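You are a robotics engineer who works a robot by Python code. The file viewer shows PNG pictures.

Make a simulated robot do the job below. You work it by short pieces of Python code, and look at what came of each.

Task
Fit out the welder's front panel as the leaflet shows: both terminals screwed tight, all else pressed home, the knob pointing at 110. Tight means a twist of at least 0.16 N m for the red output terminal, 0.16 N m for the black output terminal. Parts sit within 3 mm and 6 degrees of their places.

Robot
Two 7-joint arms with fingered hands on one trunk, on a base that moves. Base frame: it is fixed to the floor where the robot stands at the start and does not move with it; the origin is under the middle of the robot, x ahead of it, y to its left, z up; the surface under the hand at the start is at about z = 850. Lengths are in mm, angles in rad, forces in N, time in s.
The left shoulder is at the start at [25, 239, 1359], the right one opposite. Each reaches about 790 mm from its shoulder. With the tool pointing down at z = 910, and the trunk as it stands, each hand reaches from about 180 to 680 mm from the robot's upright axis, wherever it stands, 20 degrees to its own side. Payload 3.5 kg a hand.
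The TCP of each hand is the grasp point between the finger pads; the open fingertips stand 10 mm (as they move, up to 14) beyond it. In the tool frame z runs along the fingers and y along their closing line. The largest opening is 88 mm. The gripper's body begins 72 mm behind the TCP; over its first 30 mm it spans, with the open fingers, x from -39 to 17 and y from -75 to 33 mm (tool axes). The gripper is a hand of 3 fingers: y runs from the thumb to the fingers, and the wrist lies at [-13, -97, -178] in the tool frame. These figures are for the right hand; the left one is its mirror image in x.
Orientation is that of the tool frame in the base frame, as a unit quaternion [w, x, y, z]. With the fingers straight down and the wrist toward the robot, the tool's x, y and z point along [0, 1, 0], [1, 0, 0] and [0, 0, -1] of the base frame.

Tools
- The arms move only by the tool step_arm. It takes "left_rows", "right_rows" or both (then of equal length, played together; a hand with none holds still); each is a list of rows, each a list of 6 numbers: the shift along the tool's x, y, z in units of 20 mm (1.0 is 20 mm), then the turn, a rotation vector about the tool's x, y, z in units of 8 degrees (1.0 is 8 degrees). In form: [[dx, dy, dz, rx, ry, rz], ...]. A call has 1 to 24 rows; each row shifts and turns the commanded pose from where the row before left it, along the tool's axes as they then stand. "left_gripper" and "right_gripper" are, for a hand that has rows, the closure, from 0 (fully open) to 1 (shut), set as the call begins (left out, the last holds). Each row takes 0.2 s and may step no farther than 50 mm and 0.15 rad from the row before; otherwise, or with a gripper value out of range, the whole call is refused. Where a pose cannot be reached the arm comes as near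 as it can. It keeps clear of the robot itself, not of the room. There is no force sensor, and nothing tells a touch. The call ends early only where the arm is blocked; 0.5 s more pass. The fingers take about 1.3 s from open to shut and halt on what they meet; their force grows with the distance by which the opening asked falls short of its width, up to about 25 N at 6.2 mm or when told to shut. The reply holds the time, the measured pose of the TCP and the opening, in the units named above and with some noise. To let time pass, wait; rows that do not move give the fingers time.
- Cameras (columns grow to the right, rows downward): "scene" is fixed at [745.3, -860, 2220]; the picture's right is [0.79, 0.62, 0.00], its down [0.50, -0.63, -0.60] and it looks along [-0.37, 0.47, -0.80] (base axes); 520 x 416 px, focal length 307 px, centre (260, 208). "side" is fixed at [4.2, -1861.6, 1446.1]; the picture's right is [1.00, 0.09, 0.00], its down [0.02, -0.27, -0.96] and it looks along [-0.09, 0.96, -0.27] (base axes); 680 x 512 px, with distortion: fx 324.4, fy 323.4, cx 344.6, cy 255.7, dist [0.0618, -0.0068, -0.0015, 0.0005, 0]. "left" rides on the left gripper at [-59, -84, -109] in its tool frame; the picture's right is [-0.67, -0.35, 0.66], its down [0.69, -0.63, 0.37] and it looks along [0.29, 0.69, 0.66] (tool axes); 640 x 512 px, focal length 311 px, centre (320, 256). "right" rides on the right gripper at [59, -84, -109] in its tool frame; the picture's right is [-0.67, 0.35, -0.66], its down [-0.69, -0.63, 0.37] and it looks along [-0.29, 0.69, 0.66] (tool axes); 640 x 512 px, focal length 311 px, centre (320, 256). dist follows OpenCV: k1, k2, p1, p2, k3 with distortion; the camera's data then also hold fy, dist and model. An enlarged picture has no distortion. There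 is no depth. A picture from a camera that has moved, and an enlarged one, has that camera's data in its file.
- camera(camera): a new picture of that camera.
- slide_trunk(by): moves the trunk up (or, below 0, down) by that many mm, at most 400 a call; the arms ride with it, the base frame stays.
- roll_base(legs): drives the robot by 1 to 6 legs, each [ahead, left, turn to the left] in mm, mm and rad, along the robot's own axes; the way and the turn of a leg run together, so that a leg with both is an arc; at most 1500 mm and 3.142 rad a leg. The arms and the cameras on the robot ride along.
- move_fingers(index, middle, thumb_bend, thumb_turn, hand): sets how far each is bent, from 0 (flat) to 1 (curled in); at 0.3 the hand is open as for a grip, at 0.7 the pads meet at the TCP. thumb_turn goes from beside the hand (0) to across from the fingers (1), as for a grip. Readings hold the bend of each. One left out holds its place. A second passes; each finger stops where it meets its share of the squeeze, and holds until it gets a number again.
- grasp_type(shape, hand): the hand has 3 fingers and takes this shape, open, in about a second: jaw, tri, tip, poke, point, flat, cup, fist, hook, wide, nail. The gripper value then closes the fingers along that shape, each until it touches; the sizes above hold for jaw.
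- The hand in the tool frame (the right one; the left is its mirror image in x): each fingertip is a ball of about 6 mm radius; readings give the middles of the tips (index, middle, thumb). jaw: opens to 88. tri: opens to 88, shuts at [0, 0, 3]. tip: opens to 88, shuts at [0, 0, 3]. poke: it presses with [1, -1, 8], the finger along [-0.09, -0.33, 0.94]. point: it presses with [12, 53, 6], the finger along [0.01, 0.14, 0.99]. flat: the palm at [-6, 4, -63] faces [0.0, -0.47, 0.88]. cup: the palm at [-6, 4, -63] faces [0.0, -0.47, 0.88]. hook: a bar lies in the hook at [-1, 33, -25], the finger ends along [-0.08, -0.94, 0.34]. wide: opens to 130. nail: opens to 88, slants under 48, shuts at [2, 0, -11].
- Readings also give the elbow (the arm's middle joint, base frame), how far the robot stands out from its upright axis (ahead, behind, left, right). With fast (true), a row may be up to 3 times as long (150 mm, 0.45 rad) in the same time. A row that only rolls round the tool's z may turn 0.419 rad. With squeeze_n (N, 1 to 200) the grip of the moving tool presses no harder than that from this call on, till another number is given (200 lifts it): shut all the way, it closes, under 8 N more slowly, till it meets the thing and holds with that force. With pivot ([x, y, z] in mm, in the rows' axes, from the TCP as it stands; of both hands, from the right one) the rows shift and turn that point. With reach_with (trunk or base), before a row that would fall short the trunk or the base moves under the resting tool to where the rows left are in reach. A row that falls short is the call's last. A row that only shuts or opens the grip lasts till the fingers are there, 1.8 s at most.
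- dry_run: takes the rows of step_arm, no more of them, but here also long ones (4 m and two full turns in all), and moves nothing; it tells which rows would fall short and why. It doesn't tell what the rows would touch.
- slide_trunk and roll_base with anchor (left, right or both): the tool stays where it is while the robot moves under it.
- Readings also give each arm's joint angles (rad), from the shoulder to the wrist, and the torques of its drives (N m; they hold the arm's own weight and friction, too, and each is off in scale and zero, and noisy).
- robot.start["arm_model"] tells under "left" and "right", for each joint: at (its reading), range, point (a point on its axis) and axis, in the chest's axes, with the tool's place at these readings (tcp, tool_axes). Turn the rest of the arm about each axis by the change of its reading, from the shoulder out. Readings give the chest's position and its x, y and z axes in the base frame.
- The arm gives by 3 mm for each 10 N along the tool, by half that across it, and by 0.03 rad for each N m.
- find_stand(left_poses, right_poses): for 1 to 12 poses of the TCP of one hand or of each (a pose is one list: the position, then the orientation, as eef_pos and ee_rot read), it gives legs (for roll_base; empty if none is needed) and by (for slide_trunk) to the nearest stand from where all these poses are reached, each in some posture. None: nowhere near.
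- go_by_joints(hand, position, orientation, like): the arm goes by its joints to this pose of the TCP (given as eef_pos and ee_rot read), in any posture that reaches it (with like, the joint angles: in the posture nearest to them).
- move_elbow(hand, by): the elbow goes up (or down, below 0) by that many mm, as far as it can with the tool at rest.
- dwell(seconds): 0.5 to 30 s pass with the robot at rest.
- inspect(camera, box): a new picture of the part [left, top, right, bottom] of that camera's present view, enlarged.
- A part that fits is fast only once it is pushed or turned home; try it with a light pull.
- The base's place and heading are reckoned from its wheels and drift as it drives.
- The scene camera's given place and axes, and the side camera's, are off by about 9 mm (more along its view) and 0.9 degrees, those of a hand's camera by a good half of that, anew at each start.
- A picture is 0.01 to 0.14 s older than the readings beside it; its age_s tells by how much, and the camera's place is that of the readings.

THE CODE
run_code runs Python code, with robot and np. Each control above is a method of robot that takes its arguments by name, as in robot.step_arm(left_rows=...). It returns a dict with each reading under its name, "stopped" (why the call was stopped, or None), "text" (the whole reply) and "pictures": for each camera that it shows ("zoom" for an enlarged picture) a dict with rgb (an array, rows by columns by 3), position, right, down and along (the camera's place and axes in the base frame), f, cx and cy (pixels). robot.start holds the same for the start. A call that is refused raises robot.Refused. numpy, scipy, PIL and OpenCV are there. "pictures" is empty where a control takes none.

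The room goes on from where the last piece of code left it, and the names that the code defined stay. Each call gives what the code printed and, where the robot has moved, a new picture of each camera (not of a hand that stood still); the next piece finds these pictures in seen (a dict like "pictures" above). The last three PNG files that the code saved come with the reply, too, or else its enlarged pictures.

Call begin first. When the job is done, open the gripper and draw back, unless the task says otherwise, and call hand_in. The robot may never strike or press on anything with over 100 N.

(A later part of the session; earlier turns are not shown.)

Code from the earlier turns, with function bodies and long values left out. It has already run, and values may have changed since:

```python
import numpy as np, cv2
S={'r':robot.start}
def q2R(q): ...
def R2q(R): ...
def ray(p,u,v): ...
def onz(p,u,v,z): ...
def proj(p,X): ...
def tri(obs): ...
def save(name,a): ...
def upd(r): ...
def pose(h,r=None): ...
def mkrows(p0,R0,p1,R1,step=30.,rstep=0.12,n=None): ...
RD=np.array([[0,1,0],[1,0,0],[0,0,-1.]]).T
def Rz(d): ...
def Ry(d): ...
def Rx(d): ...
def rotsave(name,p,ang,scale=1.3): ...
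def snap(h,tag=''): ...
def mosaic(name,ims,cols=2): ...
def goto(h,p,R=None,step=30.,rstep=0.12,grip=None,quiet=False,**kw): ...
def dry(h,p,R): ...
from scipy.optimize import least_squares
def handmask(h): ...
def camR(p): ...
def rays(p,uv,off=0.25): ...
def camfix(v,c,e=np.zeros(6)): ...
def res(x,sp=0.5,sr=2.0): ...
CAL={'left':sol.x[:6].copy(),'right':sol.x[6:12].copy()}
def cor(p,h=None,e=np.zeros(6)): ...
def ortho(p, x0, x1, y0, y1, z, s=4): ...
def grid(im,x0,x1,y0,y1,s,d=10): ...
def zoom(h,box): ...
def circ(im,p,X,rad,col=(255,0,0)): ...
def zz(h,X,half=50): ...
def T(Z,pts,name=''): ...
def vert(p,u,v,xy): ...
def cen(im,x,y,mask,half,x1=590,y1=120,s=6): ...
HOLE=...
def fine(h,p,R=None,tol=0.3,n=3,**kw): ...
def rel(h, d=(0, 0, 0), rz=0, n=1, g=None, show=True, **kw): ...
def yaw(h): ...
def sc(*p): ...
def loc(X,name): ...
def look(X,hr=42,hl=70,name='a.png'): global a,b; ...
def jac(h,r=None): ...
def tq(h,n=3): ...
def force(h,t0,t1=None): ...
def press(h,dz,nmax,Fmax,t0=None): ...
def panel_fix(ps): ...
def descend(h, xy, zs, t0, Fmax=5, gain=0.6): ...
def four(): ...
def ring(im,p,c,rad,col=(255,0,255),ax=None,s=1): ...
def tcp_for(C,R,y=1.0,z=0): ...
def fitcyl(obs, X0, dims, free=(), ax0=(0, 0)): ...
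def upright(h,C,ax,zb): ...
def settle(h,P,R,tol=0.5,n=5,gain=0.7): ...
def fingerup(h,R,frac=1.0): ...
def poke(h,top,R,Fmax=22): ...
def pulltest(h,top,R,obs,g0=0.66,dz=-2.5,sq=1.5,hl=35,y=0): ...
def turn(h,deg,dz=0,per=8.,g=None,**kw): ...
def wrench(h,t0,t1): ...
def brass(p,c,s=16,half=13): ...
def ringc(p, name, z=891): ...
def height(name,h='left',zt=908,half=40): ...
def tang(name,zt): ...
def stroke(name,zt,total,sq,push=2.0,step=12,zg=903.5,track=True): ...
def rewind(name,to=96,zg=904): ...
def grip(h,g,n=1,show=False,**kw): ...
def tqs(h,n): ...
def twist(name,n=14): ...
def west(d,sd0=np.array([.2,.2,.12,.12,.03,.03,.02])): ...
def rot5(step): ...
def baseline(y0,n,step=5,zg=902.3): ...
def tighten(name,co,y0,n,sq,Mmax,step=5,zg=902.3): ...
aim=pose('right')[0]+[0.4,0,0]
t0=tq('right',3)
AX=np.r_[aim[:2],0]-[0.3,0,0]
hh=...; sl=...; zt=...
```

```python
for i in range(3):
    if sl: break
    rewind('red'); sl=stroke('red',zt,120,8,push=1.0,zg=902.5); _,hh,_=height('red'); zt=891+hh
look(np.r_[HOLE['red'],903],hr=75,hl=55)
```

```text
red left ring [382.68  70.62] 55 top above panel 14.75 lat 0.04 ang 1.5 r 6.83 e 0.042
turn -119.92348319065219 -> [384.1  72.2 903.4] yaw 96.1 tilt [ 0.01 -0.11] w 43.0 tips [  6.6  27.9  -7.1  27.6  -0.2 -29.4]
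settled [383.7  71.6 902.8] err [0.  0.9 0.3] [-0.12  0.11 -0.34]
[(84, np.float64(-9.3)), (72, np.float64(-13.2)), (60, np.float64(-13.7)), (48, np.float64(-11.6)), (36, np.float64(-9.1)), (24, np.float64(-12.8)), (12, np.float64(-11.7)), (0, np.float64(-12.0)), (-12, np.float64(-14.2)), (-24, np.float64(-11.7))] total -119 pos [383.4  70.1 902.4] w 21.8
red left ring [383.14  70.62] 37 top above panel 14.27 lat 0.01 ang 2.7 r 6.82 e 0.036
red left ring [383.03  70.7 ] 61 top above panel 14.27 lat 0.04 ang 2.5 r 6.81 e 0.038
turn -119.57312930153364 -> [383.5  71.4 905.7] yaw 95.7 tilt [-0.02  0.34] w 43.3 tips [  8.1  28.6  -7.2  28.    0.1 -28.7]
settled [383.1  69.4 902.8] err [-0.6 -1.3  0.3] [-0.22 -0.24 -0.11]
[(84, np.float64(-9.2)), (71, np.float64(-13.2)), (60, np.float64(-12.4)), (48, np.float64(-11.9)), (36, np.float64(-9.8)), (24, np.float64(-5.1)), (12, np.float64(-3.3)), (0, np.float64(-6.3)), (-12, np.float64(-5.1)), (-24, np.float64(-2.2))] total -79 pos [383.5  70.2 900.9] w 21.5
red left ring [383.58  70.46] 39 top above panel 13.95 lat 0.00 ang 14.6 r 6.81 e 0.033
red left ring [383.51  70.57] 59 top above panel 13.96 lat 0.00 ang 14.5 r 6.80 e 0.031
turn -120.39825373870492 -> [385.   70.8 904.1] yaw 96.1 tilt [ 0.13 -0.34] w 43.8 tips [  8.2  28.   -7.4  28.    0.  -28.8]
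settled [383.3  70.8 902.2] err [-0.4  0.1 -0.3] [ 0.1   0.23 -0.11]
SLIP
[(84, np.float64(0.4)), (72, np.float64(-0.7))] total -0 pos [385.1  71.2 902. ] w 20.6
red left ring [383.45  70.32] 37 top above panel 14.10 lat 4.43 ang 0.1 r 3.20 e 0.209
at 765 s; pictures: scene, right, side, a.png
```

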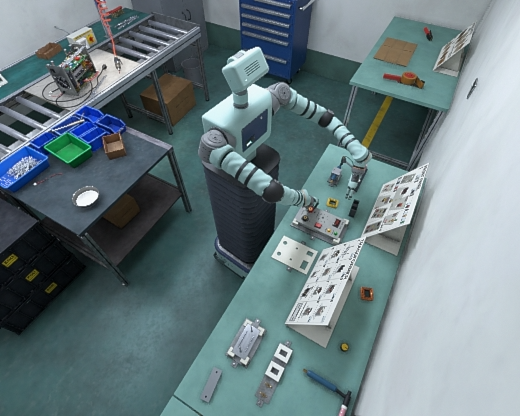

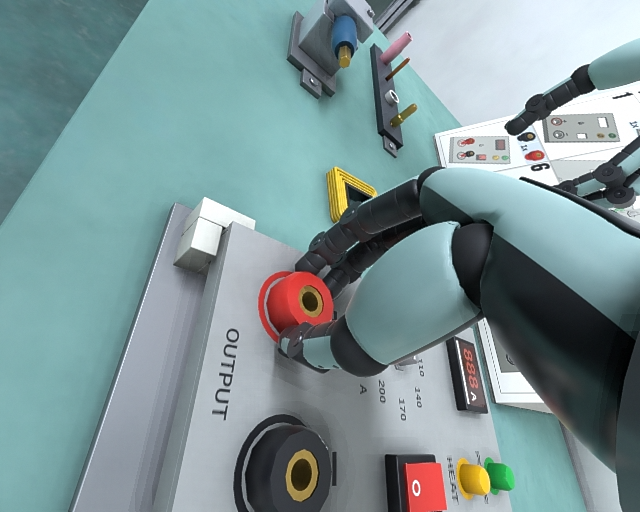

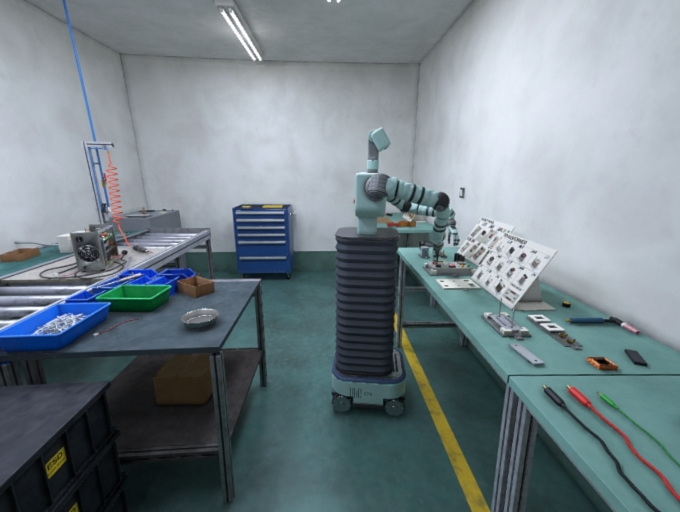

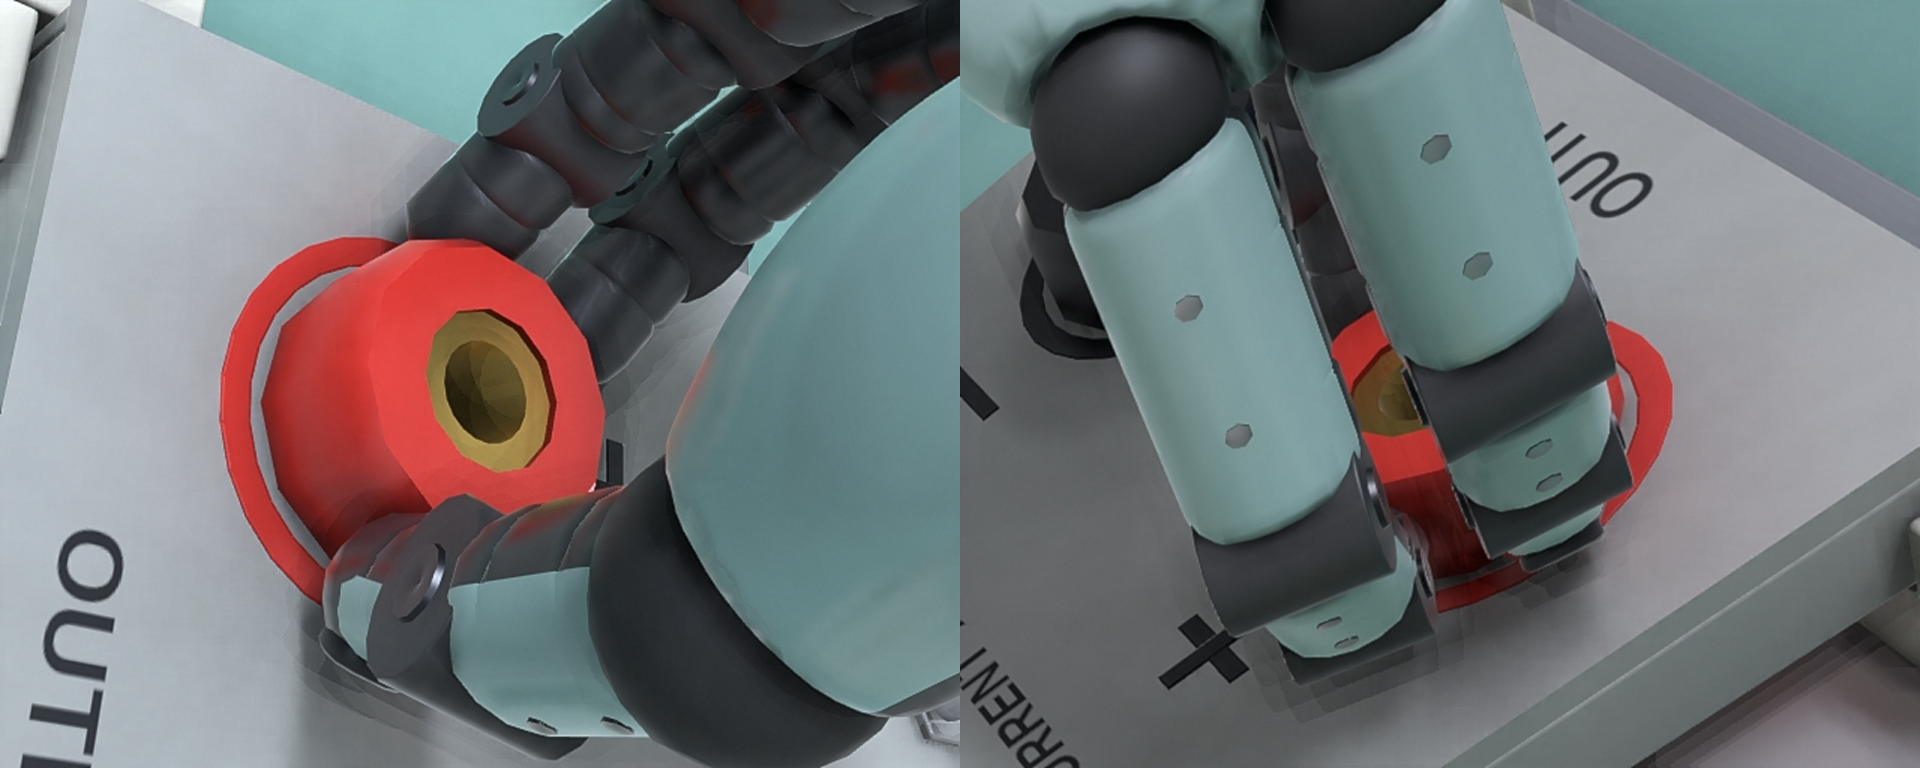

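```python
co=baseline(55,8)
tighten('red',co,55,7,17,0.30,zg=901.8)
look(np.r_[HOLE['red'],903],hr=75,hl=55)
```

```text
turn 11.167856352717436 -> [383.2  71.4 902.2] yaw 61.2 tilt [-0.11  0.03] w 43.8 tips [  6.4  28.8  -7.   28.7   0.1 -29.1]
settled [384.7  71.6 903. ] err [ 1.   0.9 -0.3] [-0.08  0.14 -0.55]
baseline rms [0.03 0.05 0.02 0.02 0.01 0.01 0.01]
turn -40.04669800045066 -> [383.5  70.  902.6] yaw 54.7 tilt [0.32 0.26] w 43.8 tips [  6.4  28.8  -7.   28.7   0.1 -29.1]
settled [383.5  70.9 901.1] err [-0.2  0.2 -0.7] [-0.15  0.29 -0.17]
yaw 55 F [-0.14  0.2  -0.29] Mz 0.020 sd 0.038 dq7 0.00 turned 0.0 pos [383.2  70.9 900.7] w 19.3
yaw 50 F [-1.44  0.5  -1.  ] Mz 0.132 sd 0.037 dq7 0.04 turned 0.5 pos [383.9  70.8 901. ] w 17.3
yaw 46 F [ 0.08  0.63 -1.38] Mz 0.207 sd 0.037 dq7 0.17 turned 0.2 pos [383.9  71.3 901. ] w 17.4
yaw 41 F [ 1.09 -0.11 -0.54] Mz 0.253 sd 0.037 dq7 0.23 turned 4.9 pos [383.6  70.9 901. ] w 17.4
yaw 35 F [-0.5   3.05 -2.38] Mz 0.221 sd 0.038 dq7 0.03 turned 6.8 pos [383.1  72.4 901.7] w 17.4
yaw 30 F [ 0.36  4.63 -2.16] Mz 0.113 sd 0.038 dq7 -0.07 turned 7.2 pos [383.4  73.  901. ] w 17.9
yaw 25 F [-0.63  5.6  -1.52] Mz 0.139 sd 0.038 dq7 -0.08 turned 6.6 pos [383.8  74.  901.3] w 17.6
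yaw 20 F [-1.06  4.48 -1.46] Mz 0.279 sd 0.038 dq7 0.07 turned 6.5 pos [384.2  74.3 901.3] w 17.5
at 824 s; pictures: scene, right, side, a.png
```

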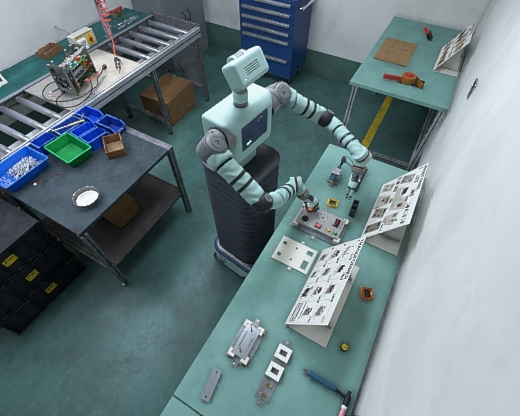

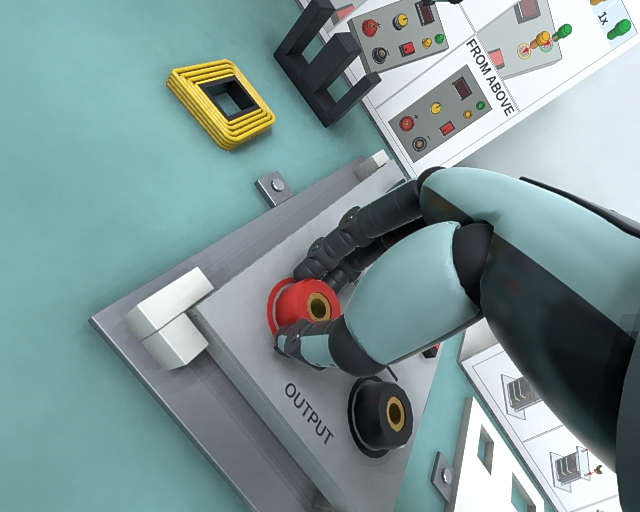

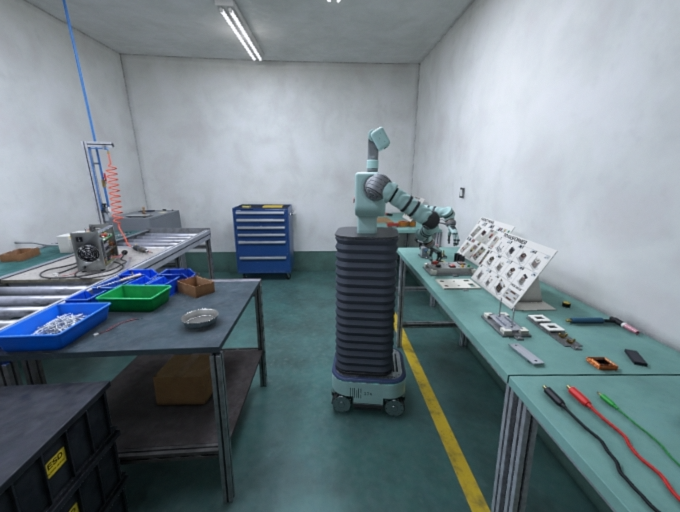

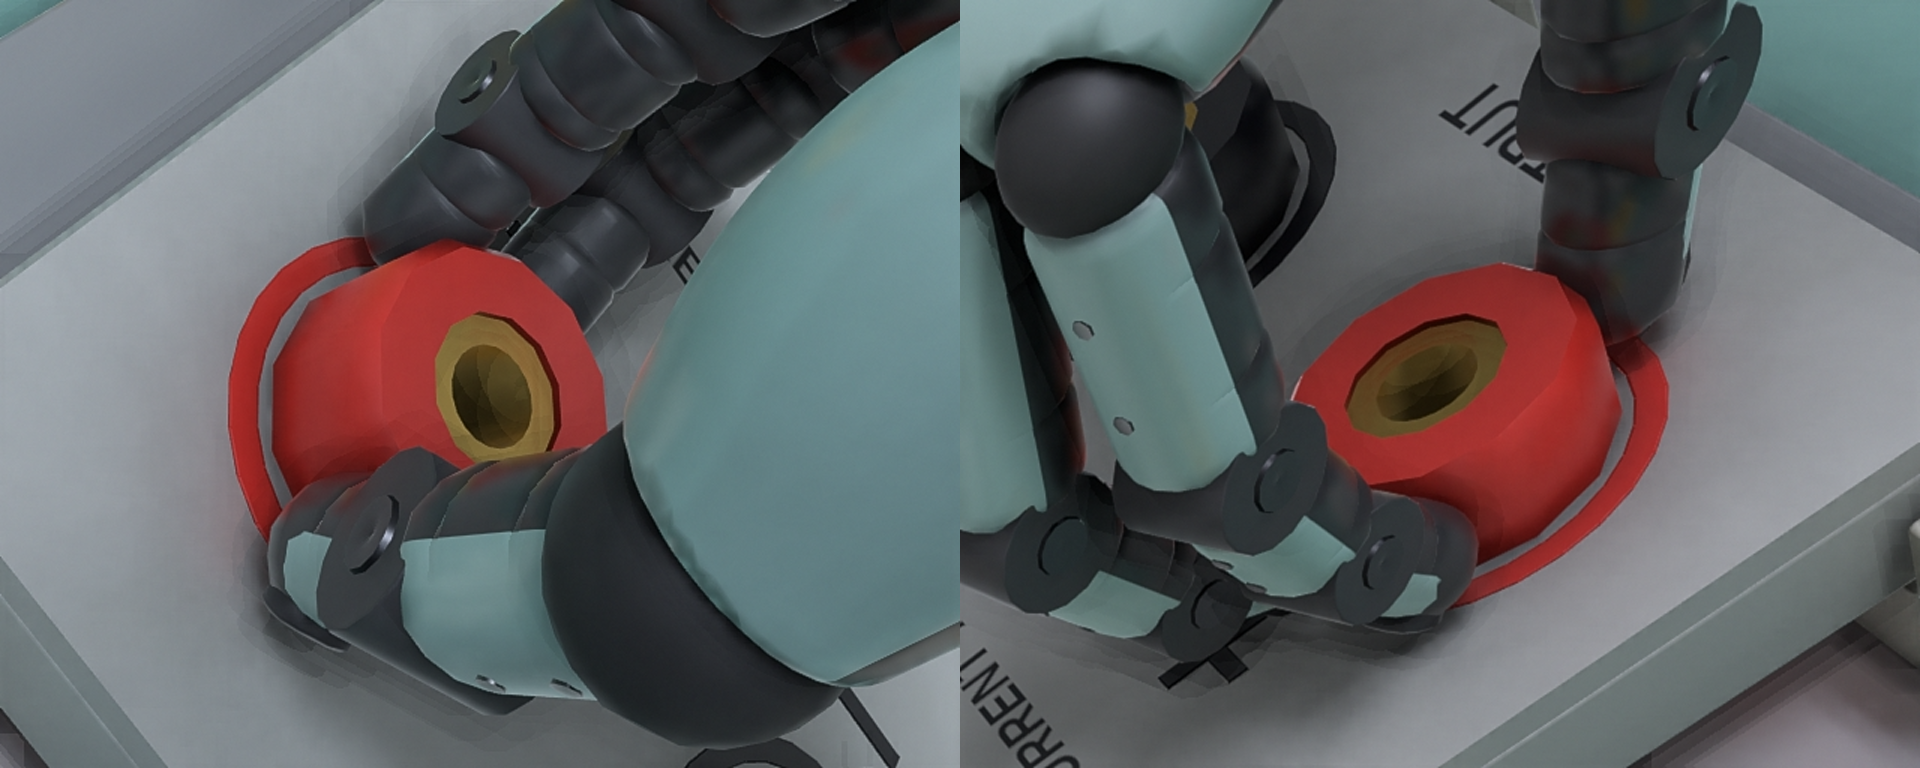

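```python
grip('right',0.5,squeeze_n=200); rel('right',(AX-pose('right')[0])*[1,1,0],show=False)
height('red')
tighten('red',co,55,5,20,0.29,zg=901.8)
grip('right',0.5,squeeze_n=200); rel('right',[0,0,70],n=4)
p_,_,_=height('red'); p2,_,_=height('blk'); mosaic('a.png',[p_,p2])
```

```text
red left ring [383.62  69.77] 47 top above panel 13.92 lat 0.11 ang 8.2 r 6.76 e 0.037
turn -34.79710781115482 -> [381.9  72.6 901. ] yaw 54.7 tilt [-0.29 -0.15] w 44.4 tips [  8.3  27.8  -7.2  27.9   0.4 -28.5]
settled [383.7  70.9 901.7] err [ 0.   0.2 -0.1] [-0.12  0.4   0.2 ]
yaw 55 F [-0.69  0.23 -0.32] Mz 0.023 sd 0.038 dq7 -0.02 turned -0.0 pos [383.3  70.9 901.7] w 17.7
yaw 50 F [-1.19  2.51 -0.66] Mz 0.114 sd 0.038 dq7 -0.04 turned 1.4 pos [383.1  69.5 900.2] w 17.5
yaw 45 F [-2.11  2.89 -2.72] Mz 0.264 sd 0.037 dq7 0.07 turned 0.7 pos [383.2  69.6 900.5] w 17.3
yaw 41 F [ 5.83 15.57 -3.78] Mz 0.160 sd 0.038 dq7 -0.29 turned 0.5 pos [385.   75.8 903.5] w 5.5
yaw 35 F [ 7.16 13.53 -1.31] Mz 0.168 sd 0.038 dq7 -0.25 turned 2.0 pos [386.4  76.9 903.1] w 3.4
yaw 30 F [ 6.11 12.1  -1.65] Mz 0.205 sd 0.038 dq7 -0.21 turned -1.1 pos [388.1  78.8 904.5] w 3.5
right [384.6  75.1 971.6] yaw 30.0 tilt [ 0.1  -0.06] w 45.6 tq [8.34, 1.33, 4.41, 0.89, -0.18, 0.01, -0.09]
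red left ring [382.84  69.64] 65 top above panel 13.97 lat 0.01 ang 7.8 r 6.74 e 0.041
blk left ring [391.34   5.96] 66 top above panel 14.11 lat 2.24 ang 19.7 r 5.13 e 0.424
at 853 s; pictures: scene, right, side, a.png
```

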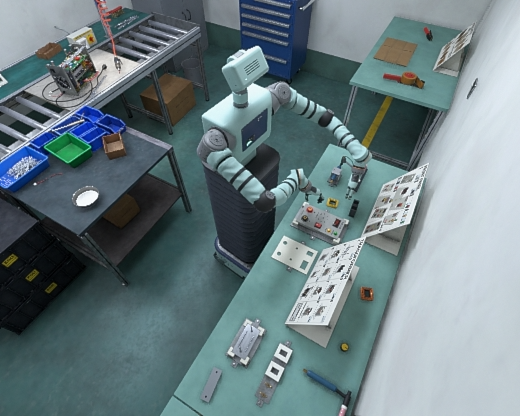

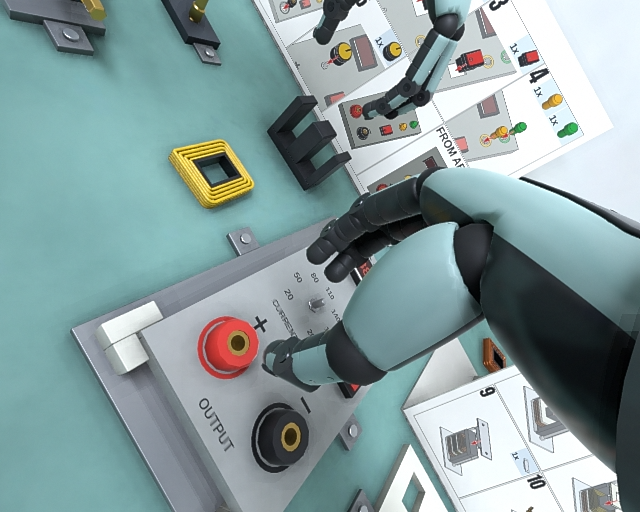

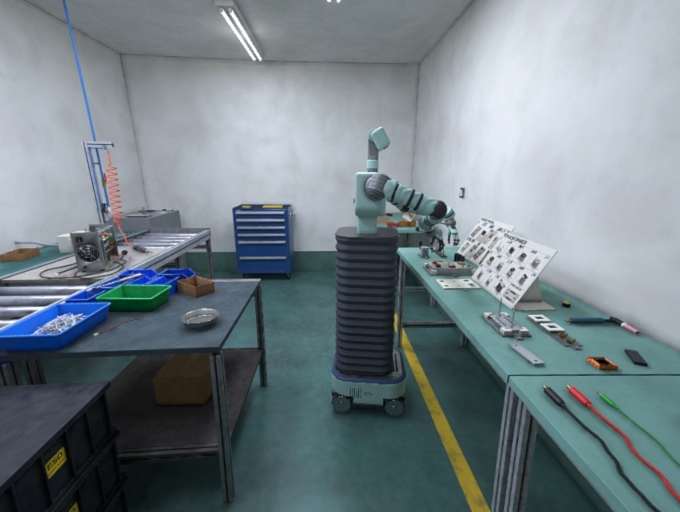

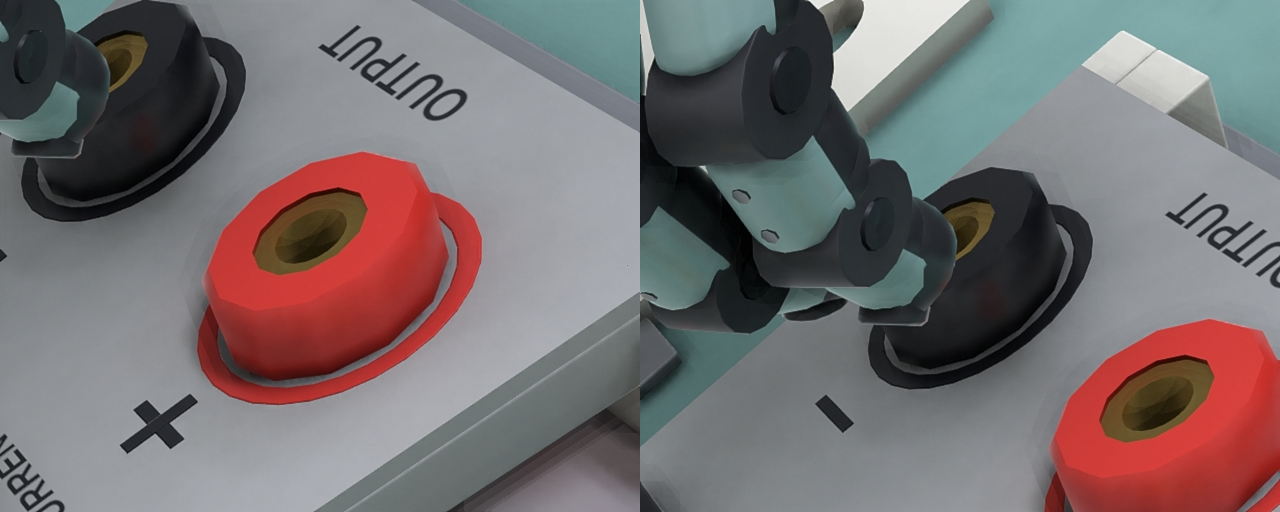

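```python
goto('right',[400,-200,1060],RD); goto('left',[400,250,1060],RD)
zs=zoom('scene',[262,195,352,280]); zk=zoom('scene',[270,225,390,365]); zd=zoom('side',[440,215,600,345])
mosaic('a.png',[zs,zk]); save('b.png',zd['rgb'])
print({a_:b_ for a_,b_ in zd.items() if a_!='rgb'})
for yw in (30,50,70):
    q=R2q(Rz(yw)@RD)
    print(yw,robot.find_stand(right_poses=[[850,-420,866]+q,[850,-420,960]+q,[760,-560,980]+q])['text'])
```

```text
right at [ 402.7 -200.2 1058.2] err [ 2.7 -0.2 -1.8] roterr [0.   0.16 0.16] w 45.6
left at [ 401.   252.4 1060.3] err [1.  2.4 0.3] roterr [-0.41 -0.41 -0.49] w 51.7
{'position': array([    4.2, -1861.6,  1446.1]), 'right': array([1.  , 0.09, 0.  ]), 'down': array([ 0.02, -0.27, -0.96]), 'along': array([-0.09,  0.96, -0.27]), 'f': 1287.7, 'cx': -337.5, 'cy': 160.5, 'age_s': 0.045, 'hand': 'side'}
30 legs: [[150.0, -150.0, 0.0], [0.0, 0.0, 0.262]]
by: -300.0
50 legs: [[225.0, -375.0, 0.0], [0.0, 0.0, 0.262]]
by: -200.0
70 legs: [[150.0, -375.0, 0.0], [0.0, 0.0, 0.524]]
by: -300.0
at 858 s; pictures: scene, right, left, side, a.png, b.png
```

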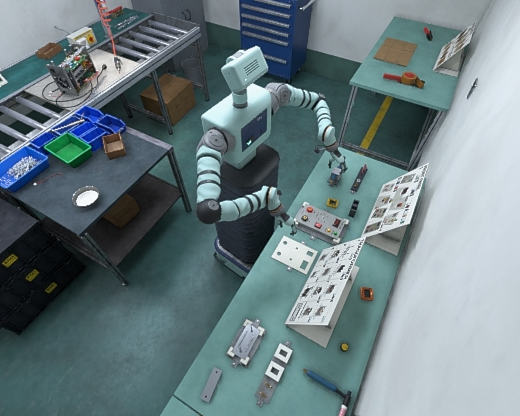

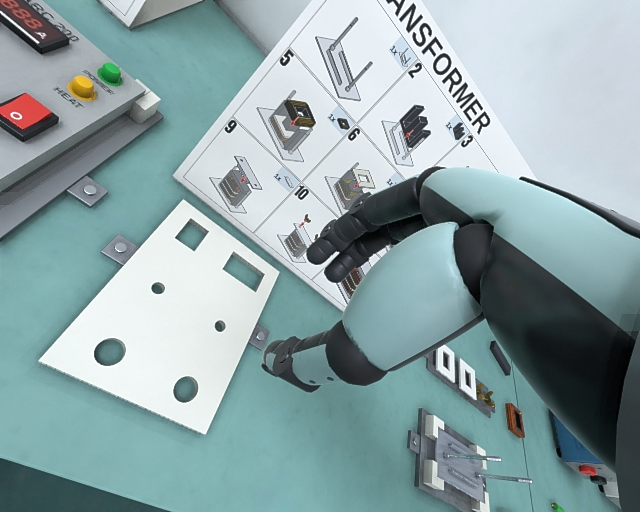

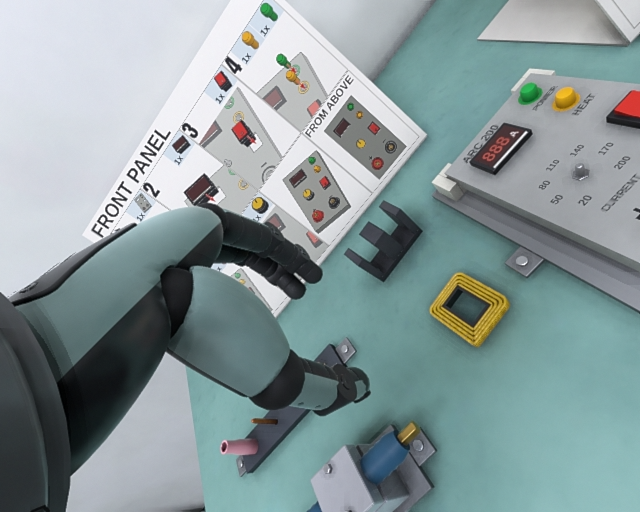

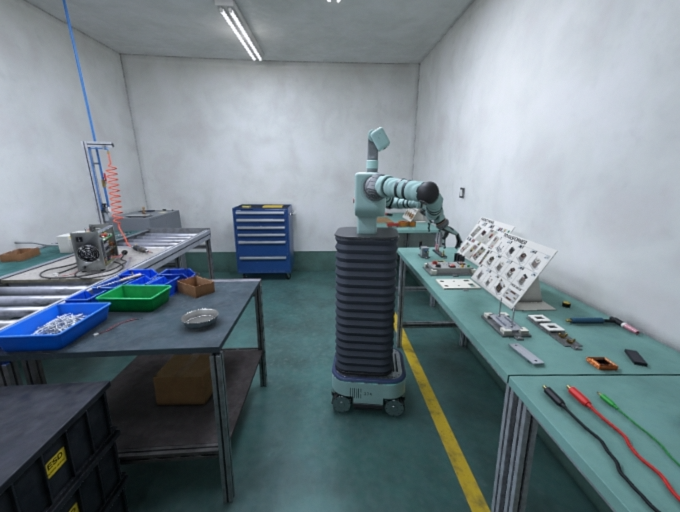

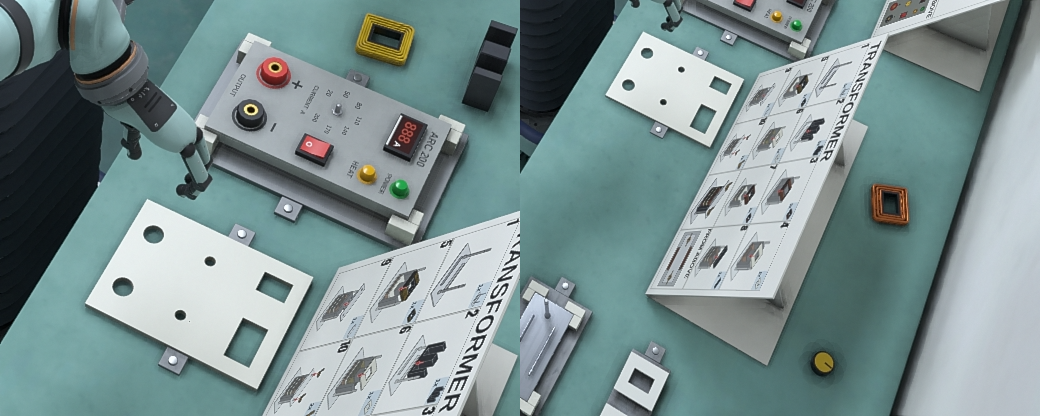

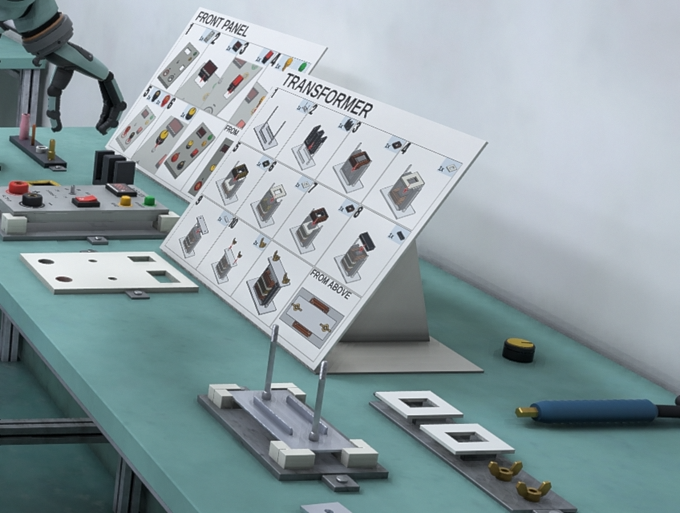

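```python
def fitcam(obs):
    def f(c):
        out=[]
        for p,uv,X in obs:
            o,R=camfix(p,c); q=dict(p,position=o,right=R[:,0],down=R[:,1],along=R[:,2]); out+=list((proj(q,np.array(X))-uv)/1.5)
        return np.r_[out,c/np.array([8,8,12,12,12,12])]
    s_=least_squares(f,np.zeros(6)); print(s_.x,np.abs(s_.fun[:-6]).max()*1.5); return s_.x
CAL['scene']=fitcam([(zs,(274,69),(382.8,70,905)),(zs,(249,109),(391,6.5,905)),(zs,(368,172),(529,17,903)),(zs,(400,186),(564.5,22,903)),(zs,(153,234),(381.5,-159.2,859)),(zs,(123,287),(390.7,-228.7,859)),(zs,(210,261),(445.9,-150.7,859)),(zs,(180,315),(455,-220,859)),(zk,(239,75),(556.7,-79.4,853)),(zk,(367,34),(709.6,-60.3,1114.7))])
CAL['side']=fitcam([(zd,(18,183),(382.8,70,905)),(zd,(31,195),(391,6.5,905)),(zd,(125,198),(529,17,903)),(zd,(150,198),(564.5,22,903)),(zd,(44,261),(381.5,-159.2,859)),(zd,(63,279),(390.7,-228.7,859)),(zd,(160,248),(556.7,-79.4,853)),(zd,(285,69),(709.6,-60.3,1114.7))])
ck,cd=cor(zk,'scene'),cor(zd,'side')
KN=T([ck,cd],[(303,362),(519,344)],'knob'); T([ck,cd],[(127,293),(315,371)],'leaf br');T([ck,cd],[(253,297),(487,141)],'leaf tr');T([ck,cd],[(248,365),(484,371)],'base rr')
print('torch tip',onz(cd,520,411,863),'pins',vert(cd,276,325,onz(cd,268,398,866)),vert(cd,324,361,onz(cd,315,438,866)))
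sc0=cor(dict(robot.start['pictures']['scene']),'scene')
print('table edge',onz(sc0,160,415,853),onz(sc0,329,144,853),onz(sc0,173,396,853),'back',onz(sc0,357,400,853),onz(sc0,400,270,853))
```

```text
[  2.47   4.63 -19.02  -0.9   12.38  17.16] 1.7657983095205054
[ -1.    -0.27 -14.83  13.91   1.49   3.86] 2.2780249474365064
knob [ 859.43 -424.58  865.53] [1.44 1.44]
leaf br [ 609.67 -491.85  853.64] [1.93 1.93]
leaf tr [ 759.41 -477.69 1116.48] [1.32 1.32]
base rr [ 800.68 -469.89  850.35] [1.59 1.59]
torch tip [ 769.73 -600.71  863.  ] pins [ 521.69 -595.77  947.03] [ 534.29 -684.26  946.49]
table edge [  421.79 -1046.18   853.  ] [188.57 639.08 853.  ] [ 415.8  -974.73  853.  ] back [ 986.6  -560.65  853.  ] [910.43  55.07 853.  ]
at 858 s; pictures: none, as the robot has not moved
```

```python
goto('right',[360,-230,1100],RD); goto('left',[360,280,1100],RD)
print(S['r']['stands out'],S['r']['right_elbow'],S['r']['left_elbow'])
r=upd(robot.roll_base(legs=[[108,-842,0]])); print(r['robot x, y, heading'],r['stopped'])
r=upd(robot.roll_base(legs=[[0,0,np.radians(80)]])); print(r['text'])
```

```text
right at [ 360.8 -229.6 1100.2] err [0.8 0.4 0.2] roterr [0.08 0.08 0.16] w 45.6
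left at [ 360.   279.8 1102.3] err [ 0.  -0.2  2.3] roterr [ 0.   -0.16 -0.08] w 51.7
[418.0, 230.0, 592.0, 565.0] [183.4, -496.6, 1388.1] [86.2, 519.1, 1269.3]
[114.8, -836.0, -0.003] None
time: 868.7
left_eef_pos: [-94.2, -428.0, 1101.9]
left_ee_rot: [0.0, 0.093, 0.996, 0.0]
left_width: 51.7
left_shape: jaw
left_bend: [0.46, 0.47, 0.47, 1.0]
left_fingertips: [[-4.8, 31.5, 3.2], [9.0, 32.4, 2.8], [0.7, -32.9, 2.6]]
left_joint angles: [0.264, 1.276, -0.457, 2.421, 1.147, -1.569, 1.529]
left_joint torques: [7.32, 7.94, 5.69, 1.59, -0.18, -0.05, 0.0]
left_elbow: [-377.9, -652.0, 1267.4]
right_eef_pos: [406.5, -522.5, 1098.6]
right_ee_rot: [0.0, 0.091, 0.996, -0.002]
right_width: 45.6
right_shape: tri
right_bend: [0.5, 0.5, 0.49, 1.0]
right_fingertips: [[7.0, 28.2, 2.8], [-6.9, 27.7, 2.7], [-0.1, -29.1, 1.5]]
right_joint angles: [1.206, 1.398, -1.559, 2.468, 0.974, -1.375, 2.025]
right_joint torques: [5.95, 4.59, 3.68, 0.61, -0.31, -0.1, -0.05]
right_elbow: [636.4, -745.5, 1388.7]
trunk travel left (down, up): [-427.0, 27.0]
robot x, y, heading: [113.5, -833.0, 1.386]
stands out: [418.0, 262.0, 593.0, 565.0]
chest position: [109.2, -861.4, 1353.9]
chest axes: [[0.1836, 0.983, -0.0038], [-0.983, 0.1836, -0.0004], [0.0003, 0.0038, 1.0]]
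at 869 s; pictures: scene, right, left, side
```

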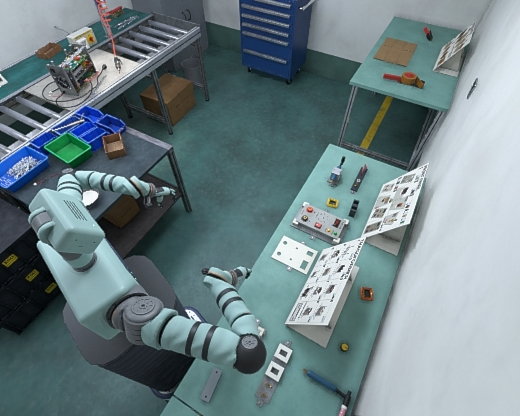

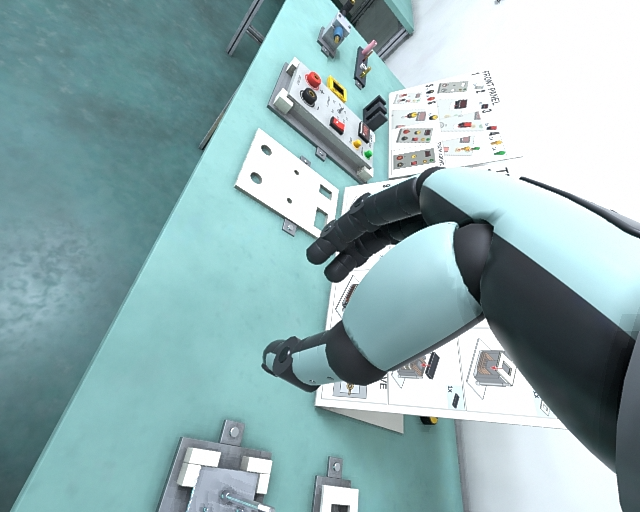

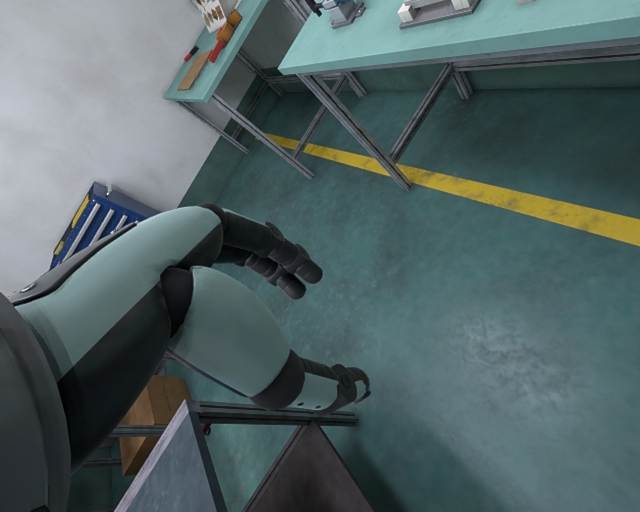

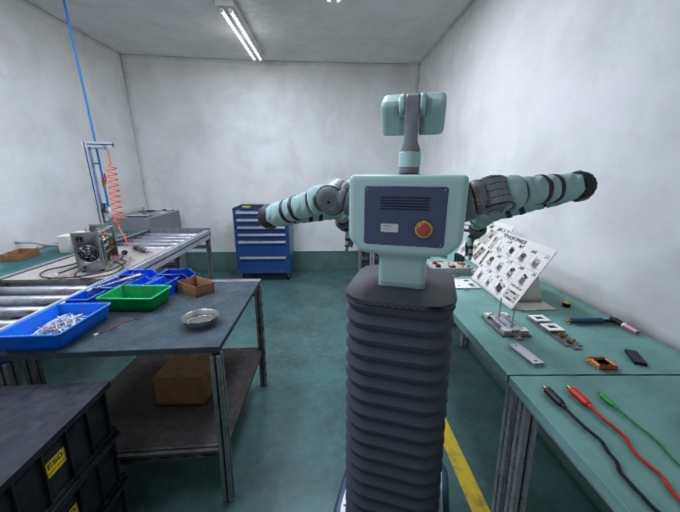

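```python
r=upd(robot.roll_base(legs=[[0,0,np.radians(97.6)-1.386]])); print(r['robot x, y, heading'])
r=upd(robot.roll_base(legs=[[81,-43,0]])); print(r['robot x, y, heading'],r['stopped'])
print(pose('right')[0],yaw('right'),r['right_elbow'])
RK=Rz(88)@RD
goto('right',[520,-640,1130],RK)
r=S['r']; print(r['right_elbow'],r['right_joint angles'])
print(dry('right',[760,-640,1080],RK))
print(dry('right',[859,-425,868],RK))
```

```text
[115.5, -836.7, 1.707]
[145.9, -750.4, 1.702] None
[ 328.3 -355.1 1097.2] 97.91107714359403 [615.0, -500.5, 1388.3]
right at [ 343.1 -382.4 1101.8] err [-176.9  257.6  -28.2] roterr [-0.23  0.12  9.11] w 45.6
[442.5, -650.9, 1061.5] [0.061, 0.215, 0.003, 2.506, 1.126, -2.454, 1.145]
right hand would fall short: row 1, 2, 3, 4, 5, 6, 7, 8, 9, 10, 11, 12, 13 (row 1: joint 4 at its end (1 is at the shoulder); short by 26.0 mm and 0.0 rad; another posture of the arm reaches the last pose; with reach_with the robot looks for a place from which the rows are in reach)
right fingertips at the last pose, as now bent (base frame): [[752.0, -613.0, 1077.0], [766.0, -614.0, 1077.0], [757.0, -670.0, 1078.0]]
right hand would fall short: row 19 (row 19: the arm is stretched; short by 12.0 mm and 0.0 rad; the last pose is in reach with the trunk moved by -150.0 mm; with reach_with the robot looks for a place from which the rows are in reach)
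right fingertips at the last pose, as now bent (base frame): [[852.0, -398.0, 865.0], [866.0, -398.0, 865.0], [857.0, -455.0, 866.0]]
at 875 s; pictures: scene, right, left, side
```

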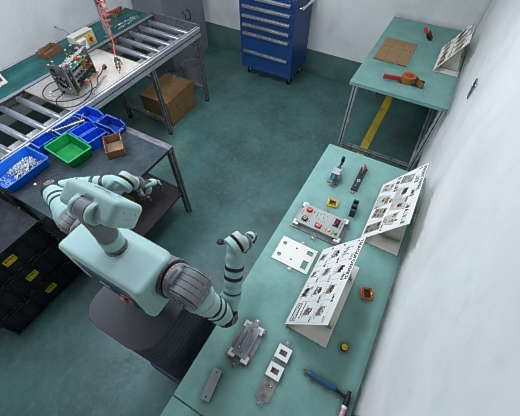

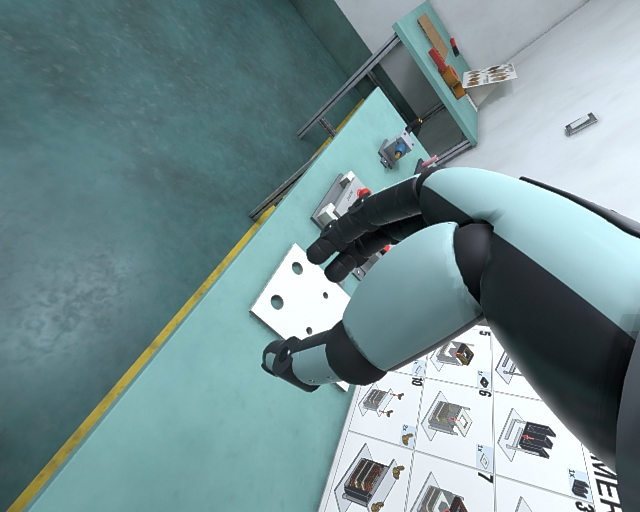

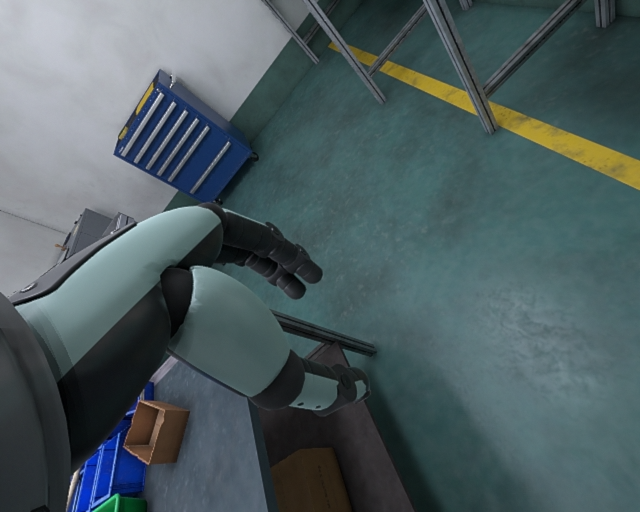

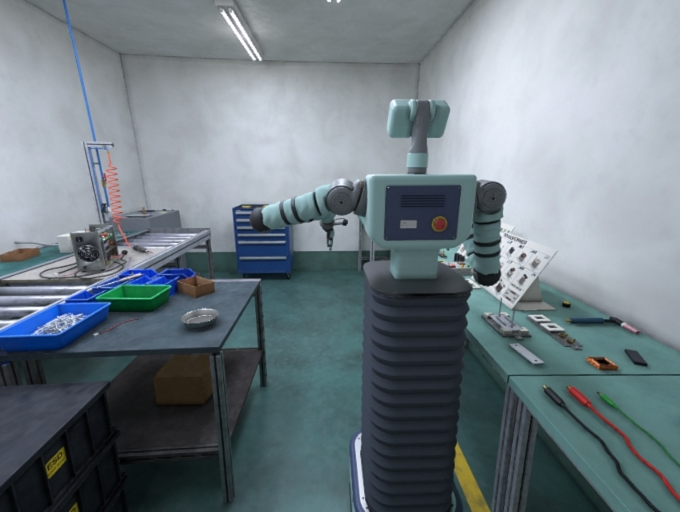

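```python
def st():
    r=S['r']; print('   elbow',r['right_elbow'],'q',r['right_joint angles'],'chest',r['chest position'])
for P in ([500,-400,1130],[600,-480,1150],[690,-600,1150]):
    print(dry('right',P,RK).split('\n')[0]); goto('right',P,RK); st()
    if np.linalg.norm(pose('right')[0]-P)>10: break
```

```text
right hand would fall short: row 1, 2 (row 1: joint 4 at its end (1 is at the shoulder); short by 17.0 mm and 0.017 rad; another posture of the arm reaches the last pose; with reach_with the robot looks for a place from which the rows are in reach)
right at [ 352.7 -383.5 1103.2] err [-147.3   16.5  -26.8] roterr [-0.23 -0.11  8.54] w 45.6
   elbow [464.7, -647.0, 1067.7] q [0.054, 0.311, -0.002, 2.508, 1.168, -2.417, 1.208] chest [148.3, -776.0, 1354.1]
at 876 s; pictures: scene, right, side
```

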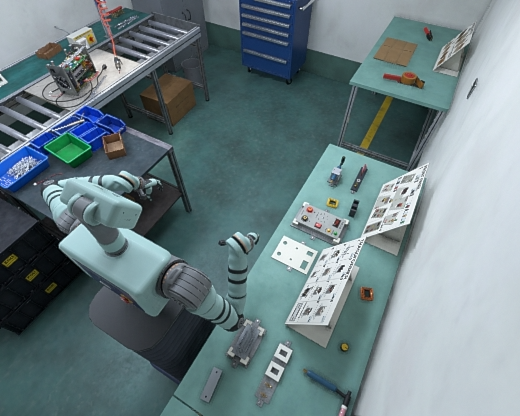

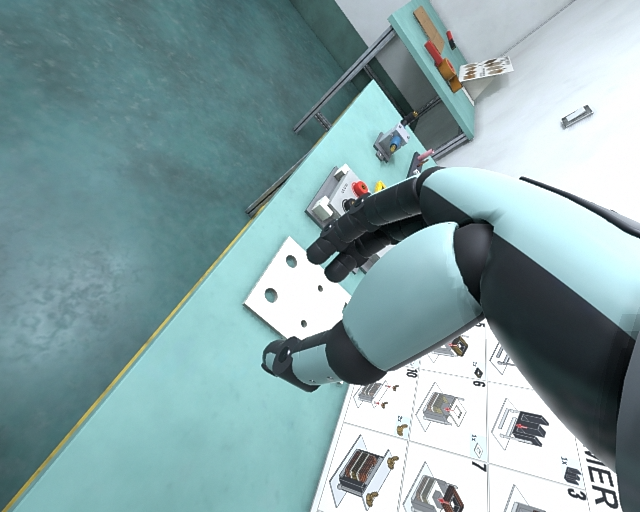

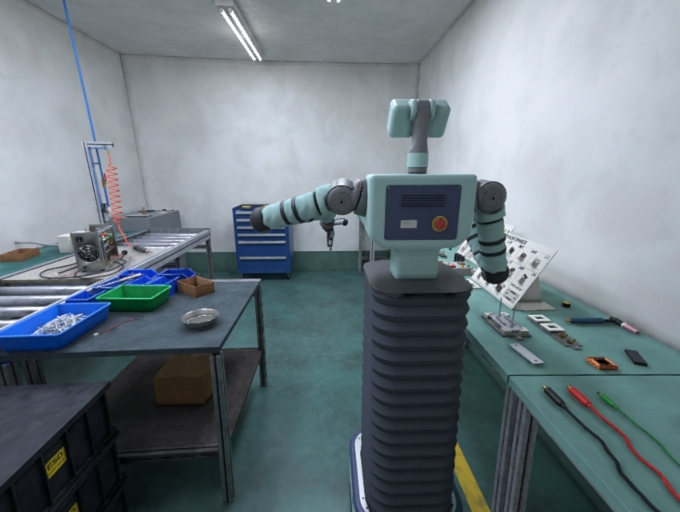

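```python
def safe(h,P,R,**kw):
    t=dry(h,P,R)
    if 'every row' not in t: print('NOT MOVED',P,t.split('\n')[0]); return False
    goto(h,P,R,**kw); st(); return np.linalg.norm(pose(h)[0]-P)<8
for P,R in (([360,-320,1085],pose('right')[1]),([520,-345,1090],RK),([620,-480,1110],RK),([700,-620,1110],RK)):
    if not safe('right',P,R): break
```

```text
right at [ 359.2 -318.1 1083. ] err [-0.8  1.9 -2. ] roterr [-0.11 -0.01 -0.11] w 45.6
   elbow [477.6, -615.0, 1080.6] q [0.155, 0.363, 0.007, 2.262, 1.045, -2.168, 1.031] chest [149.1, -774.3, 1353.8]
right at [ 520.4 -345.4 1091. ] err [ 0.4 -0.4  1. ] roterr [0.12 0.34 0.17] w 45.6
   elbow [543.9, -675.1, 1099.2] q [-0.054, 0.527, 0.447, 2.218, 1.262, -2.012, 0.791] chest [149.3, -776.0, 1353.2]
right at [ 619.4 -480.8 1110. ] err [-0.6 -0.8  0. ] roterr [-0.   -0.11 -0.29] w 45.6
   elbow [554.0, -802.3, 1125.8] q [-0.45, 0.504, 0.932, 2.32, 1.641, -1.957, 0.501] chest [150.4, -776.0, 1354.1]
right at [ 701.1 -620.3 1110.3] err [ 1.1 -0.3  0.3] roterr [-0.   -0.11 -0.29] w 45.6
   elbow [521.5, -889.8, 1150.1] q [-0.702, 0.37, 1.314, 2.136, 1.977, -1.955, 0.059] chest [149.7, -777.5, 1352.9]
at 883 s; pictures: scene, right, side
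```

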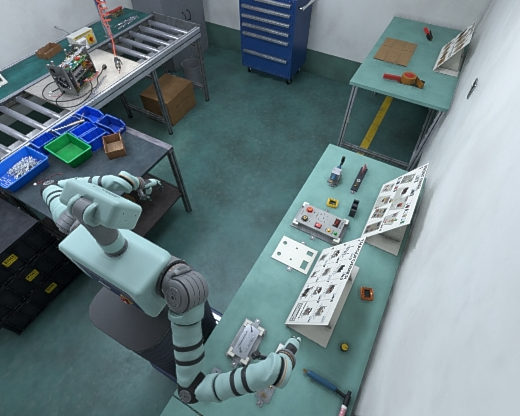

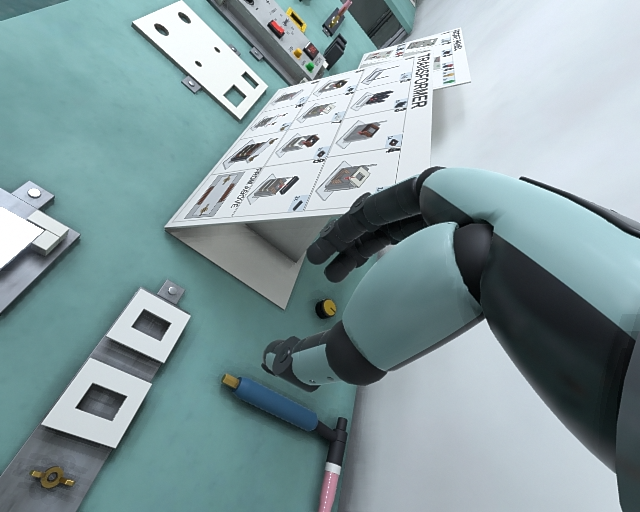

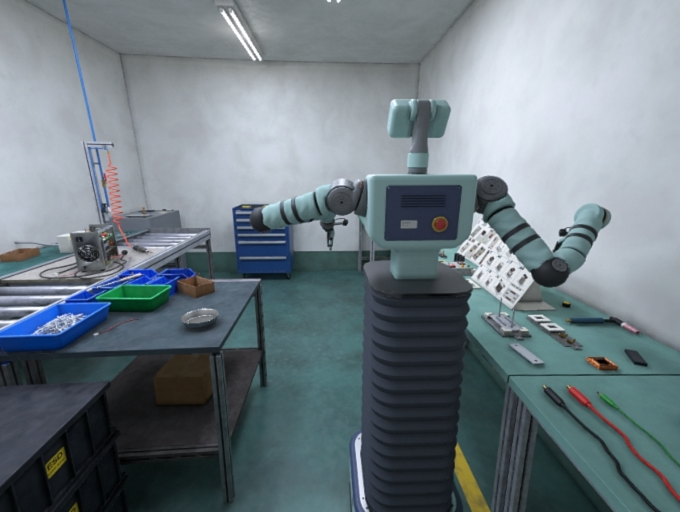

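```python
k0=cor(snap('right'))
print('br',onz(k0,165,229,854),'rr',onz(k0,285,309,854),'knob',onz(k0,329,306,866),'holder corner',onz(k0,132,24,859),'back edge',onz(k0,358,391,853),onz(k0,343,500,853))
print(S['r']['left_eef_pos'],S['r']['left_elbow'])
safe('right',[810,-630,1130],RK)
k1=cor(snap('right'))
r=upd(robot.slide_trunk(by=-150)); print(r['stopped'],pose('right')[0],pose('left')[0]); st()
```

```text
br [ 615.   -485.14  854.  ] rr [ 804.   -463.12  854.  ] knob [ 864.62 -414.02  866.  ] holder corner [ 383.63 -262.95  859.  ] back edge [ 980.09 -492.12  853.  ] [1000.39 -628.53  853.  ]
[-178.5, -429.3, 1102.1] [-381.3, -729.5, 1267.2]
right at [ 809.3 -629.3 1128.1] err [-0.7  0.7 -1.9] roterr [0.12 0.23 0.4 ] w 45.6
   elbow [590.5, -857.0, 1186.5] q [-0.663, 0.646, 1.391, 1.663, 2.047, -2.002, -0.129] chest [150.5, -776.3, 1353.8]
None [ 810.7 -629.3  982.2] [-178.1 -429.6  954.1]
   elbow [589.0, -898.7, 1133.7] q [-1.038, 0.724, 1.203, 1.634, 2.217, -1.466, -0.426] chest [146.1, -752.2, 1199.3]
at 886 s; pictures: scene, right, left, side
```

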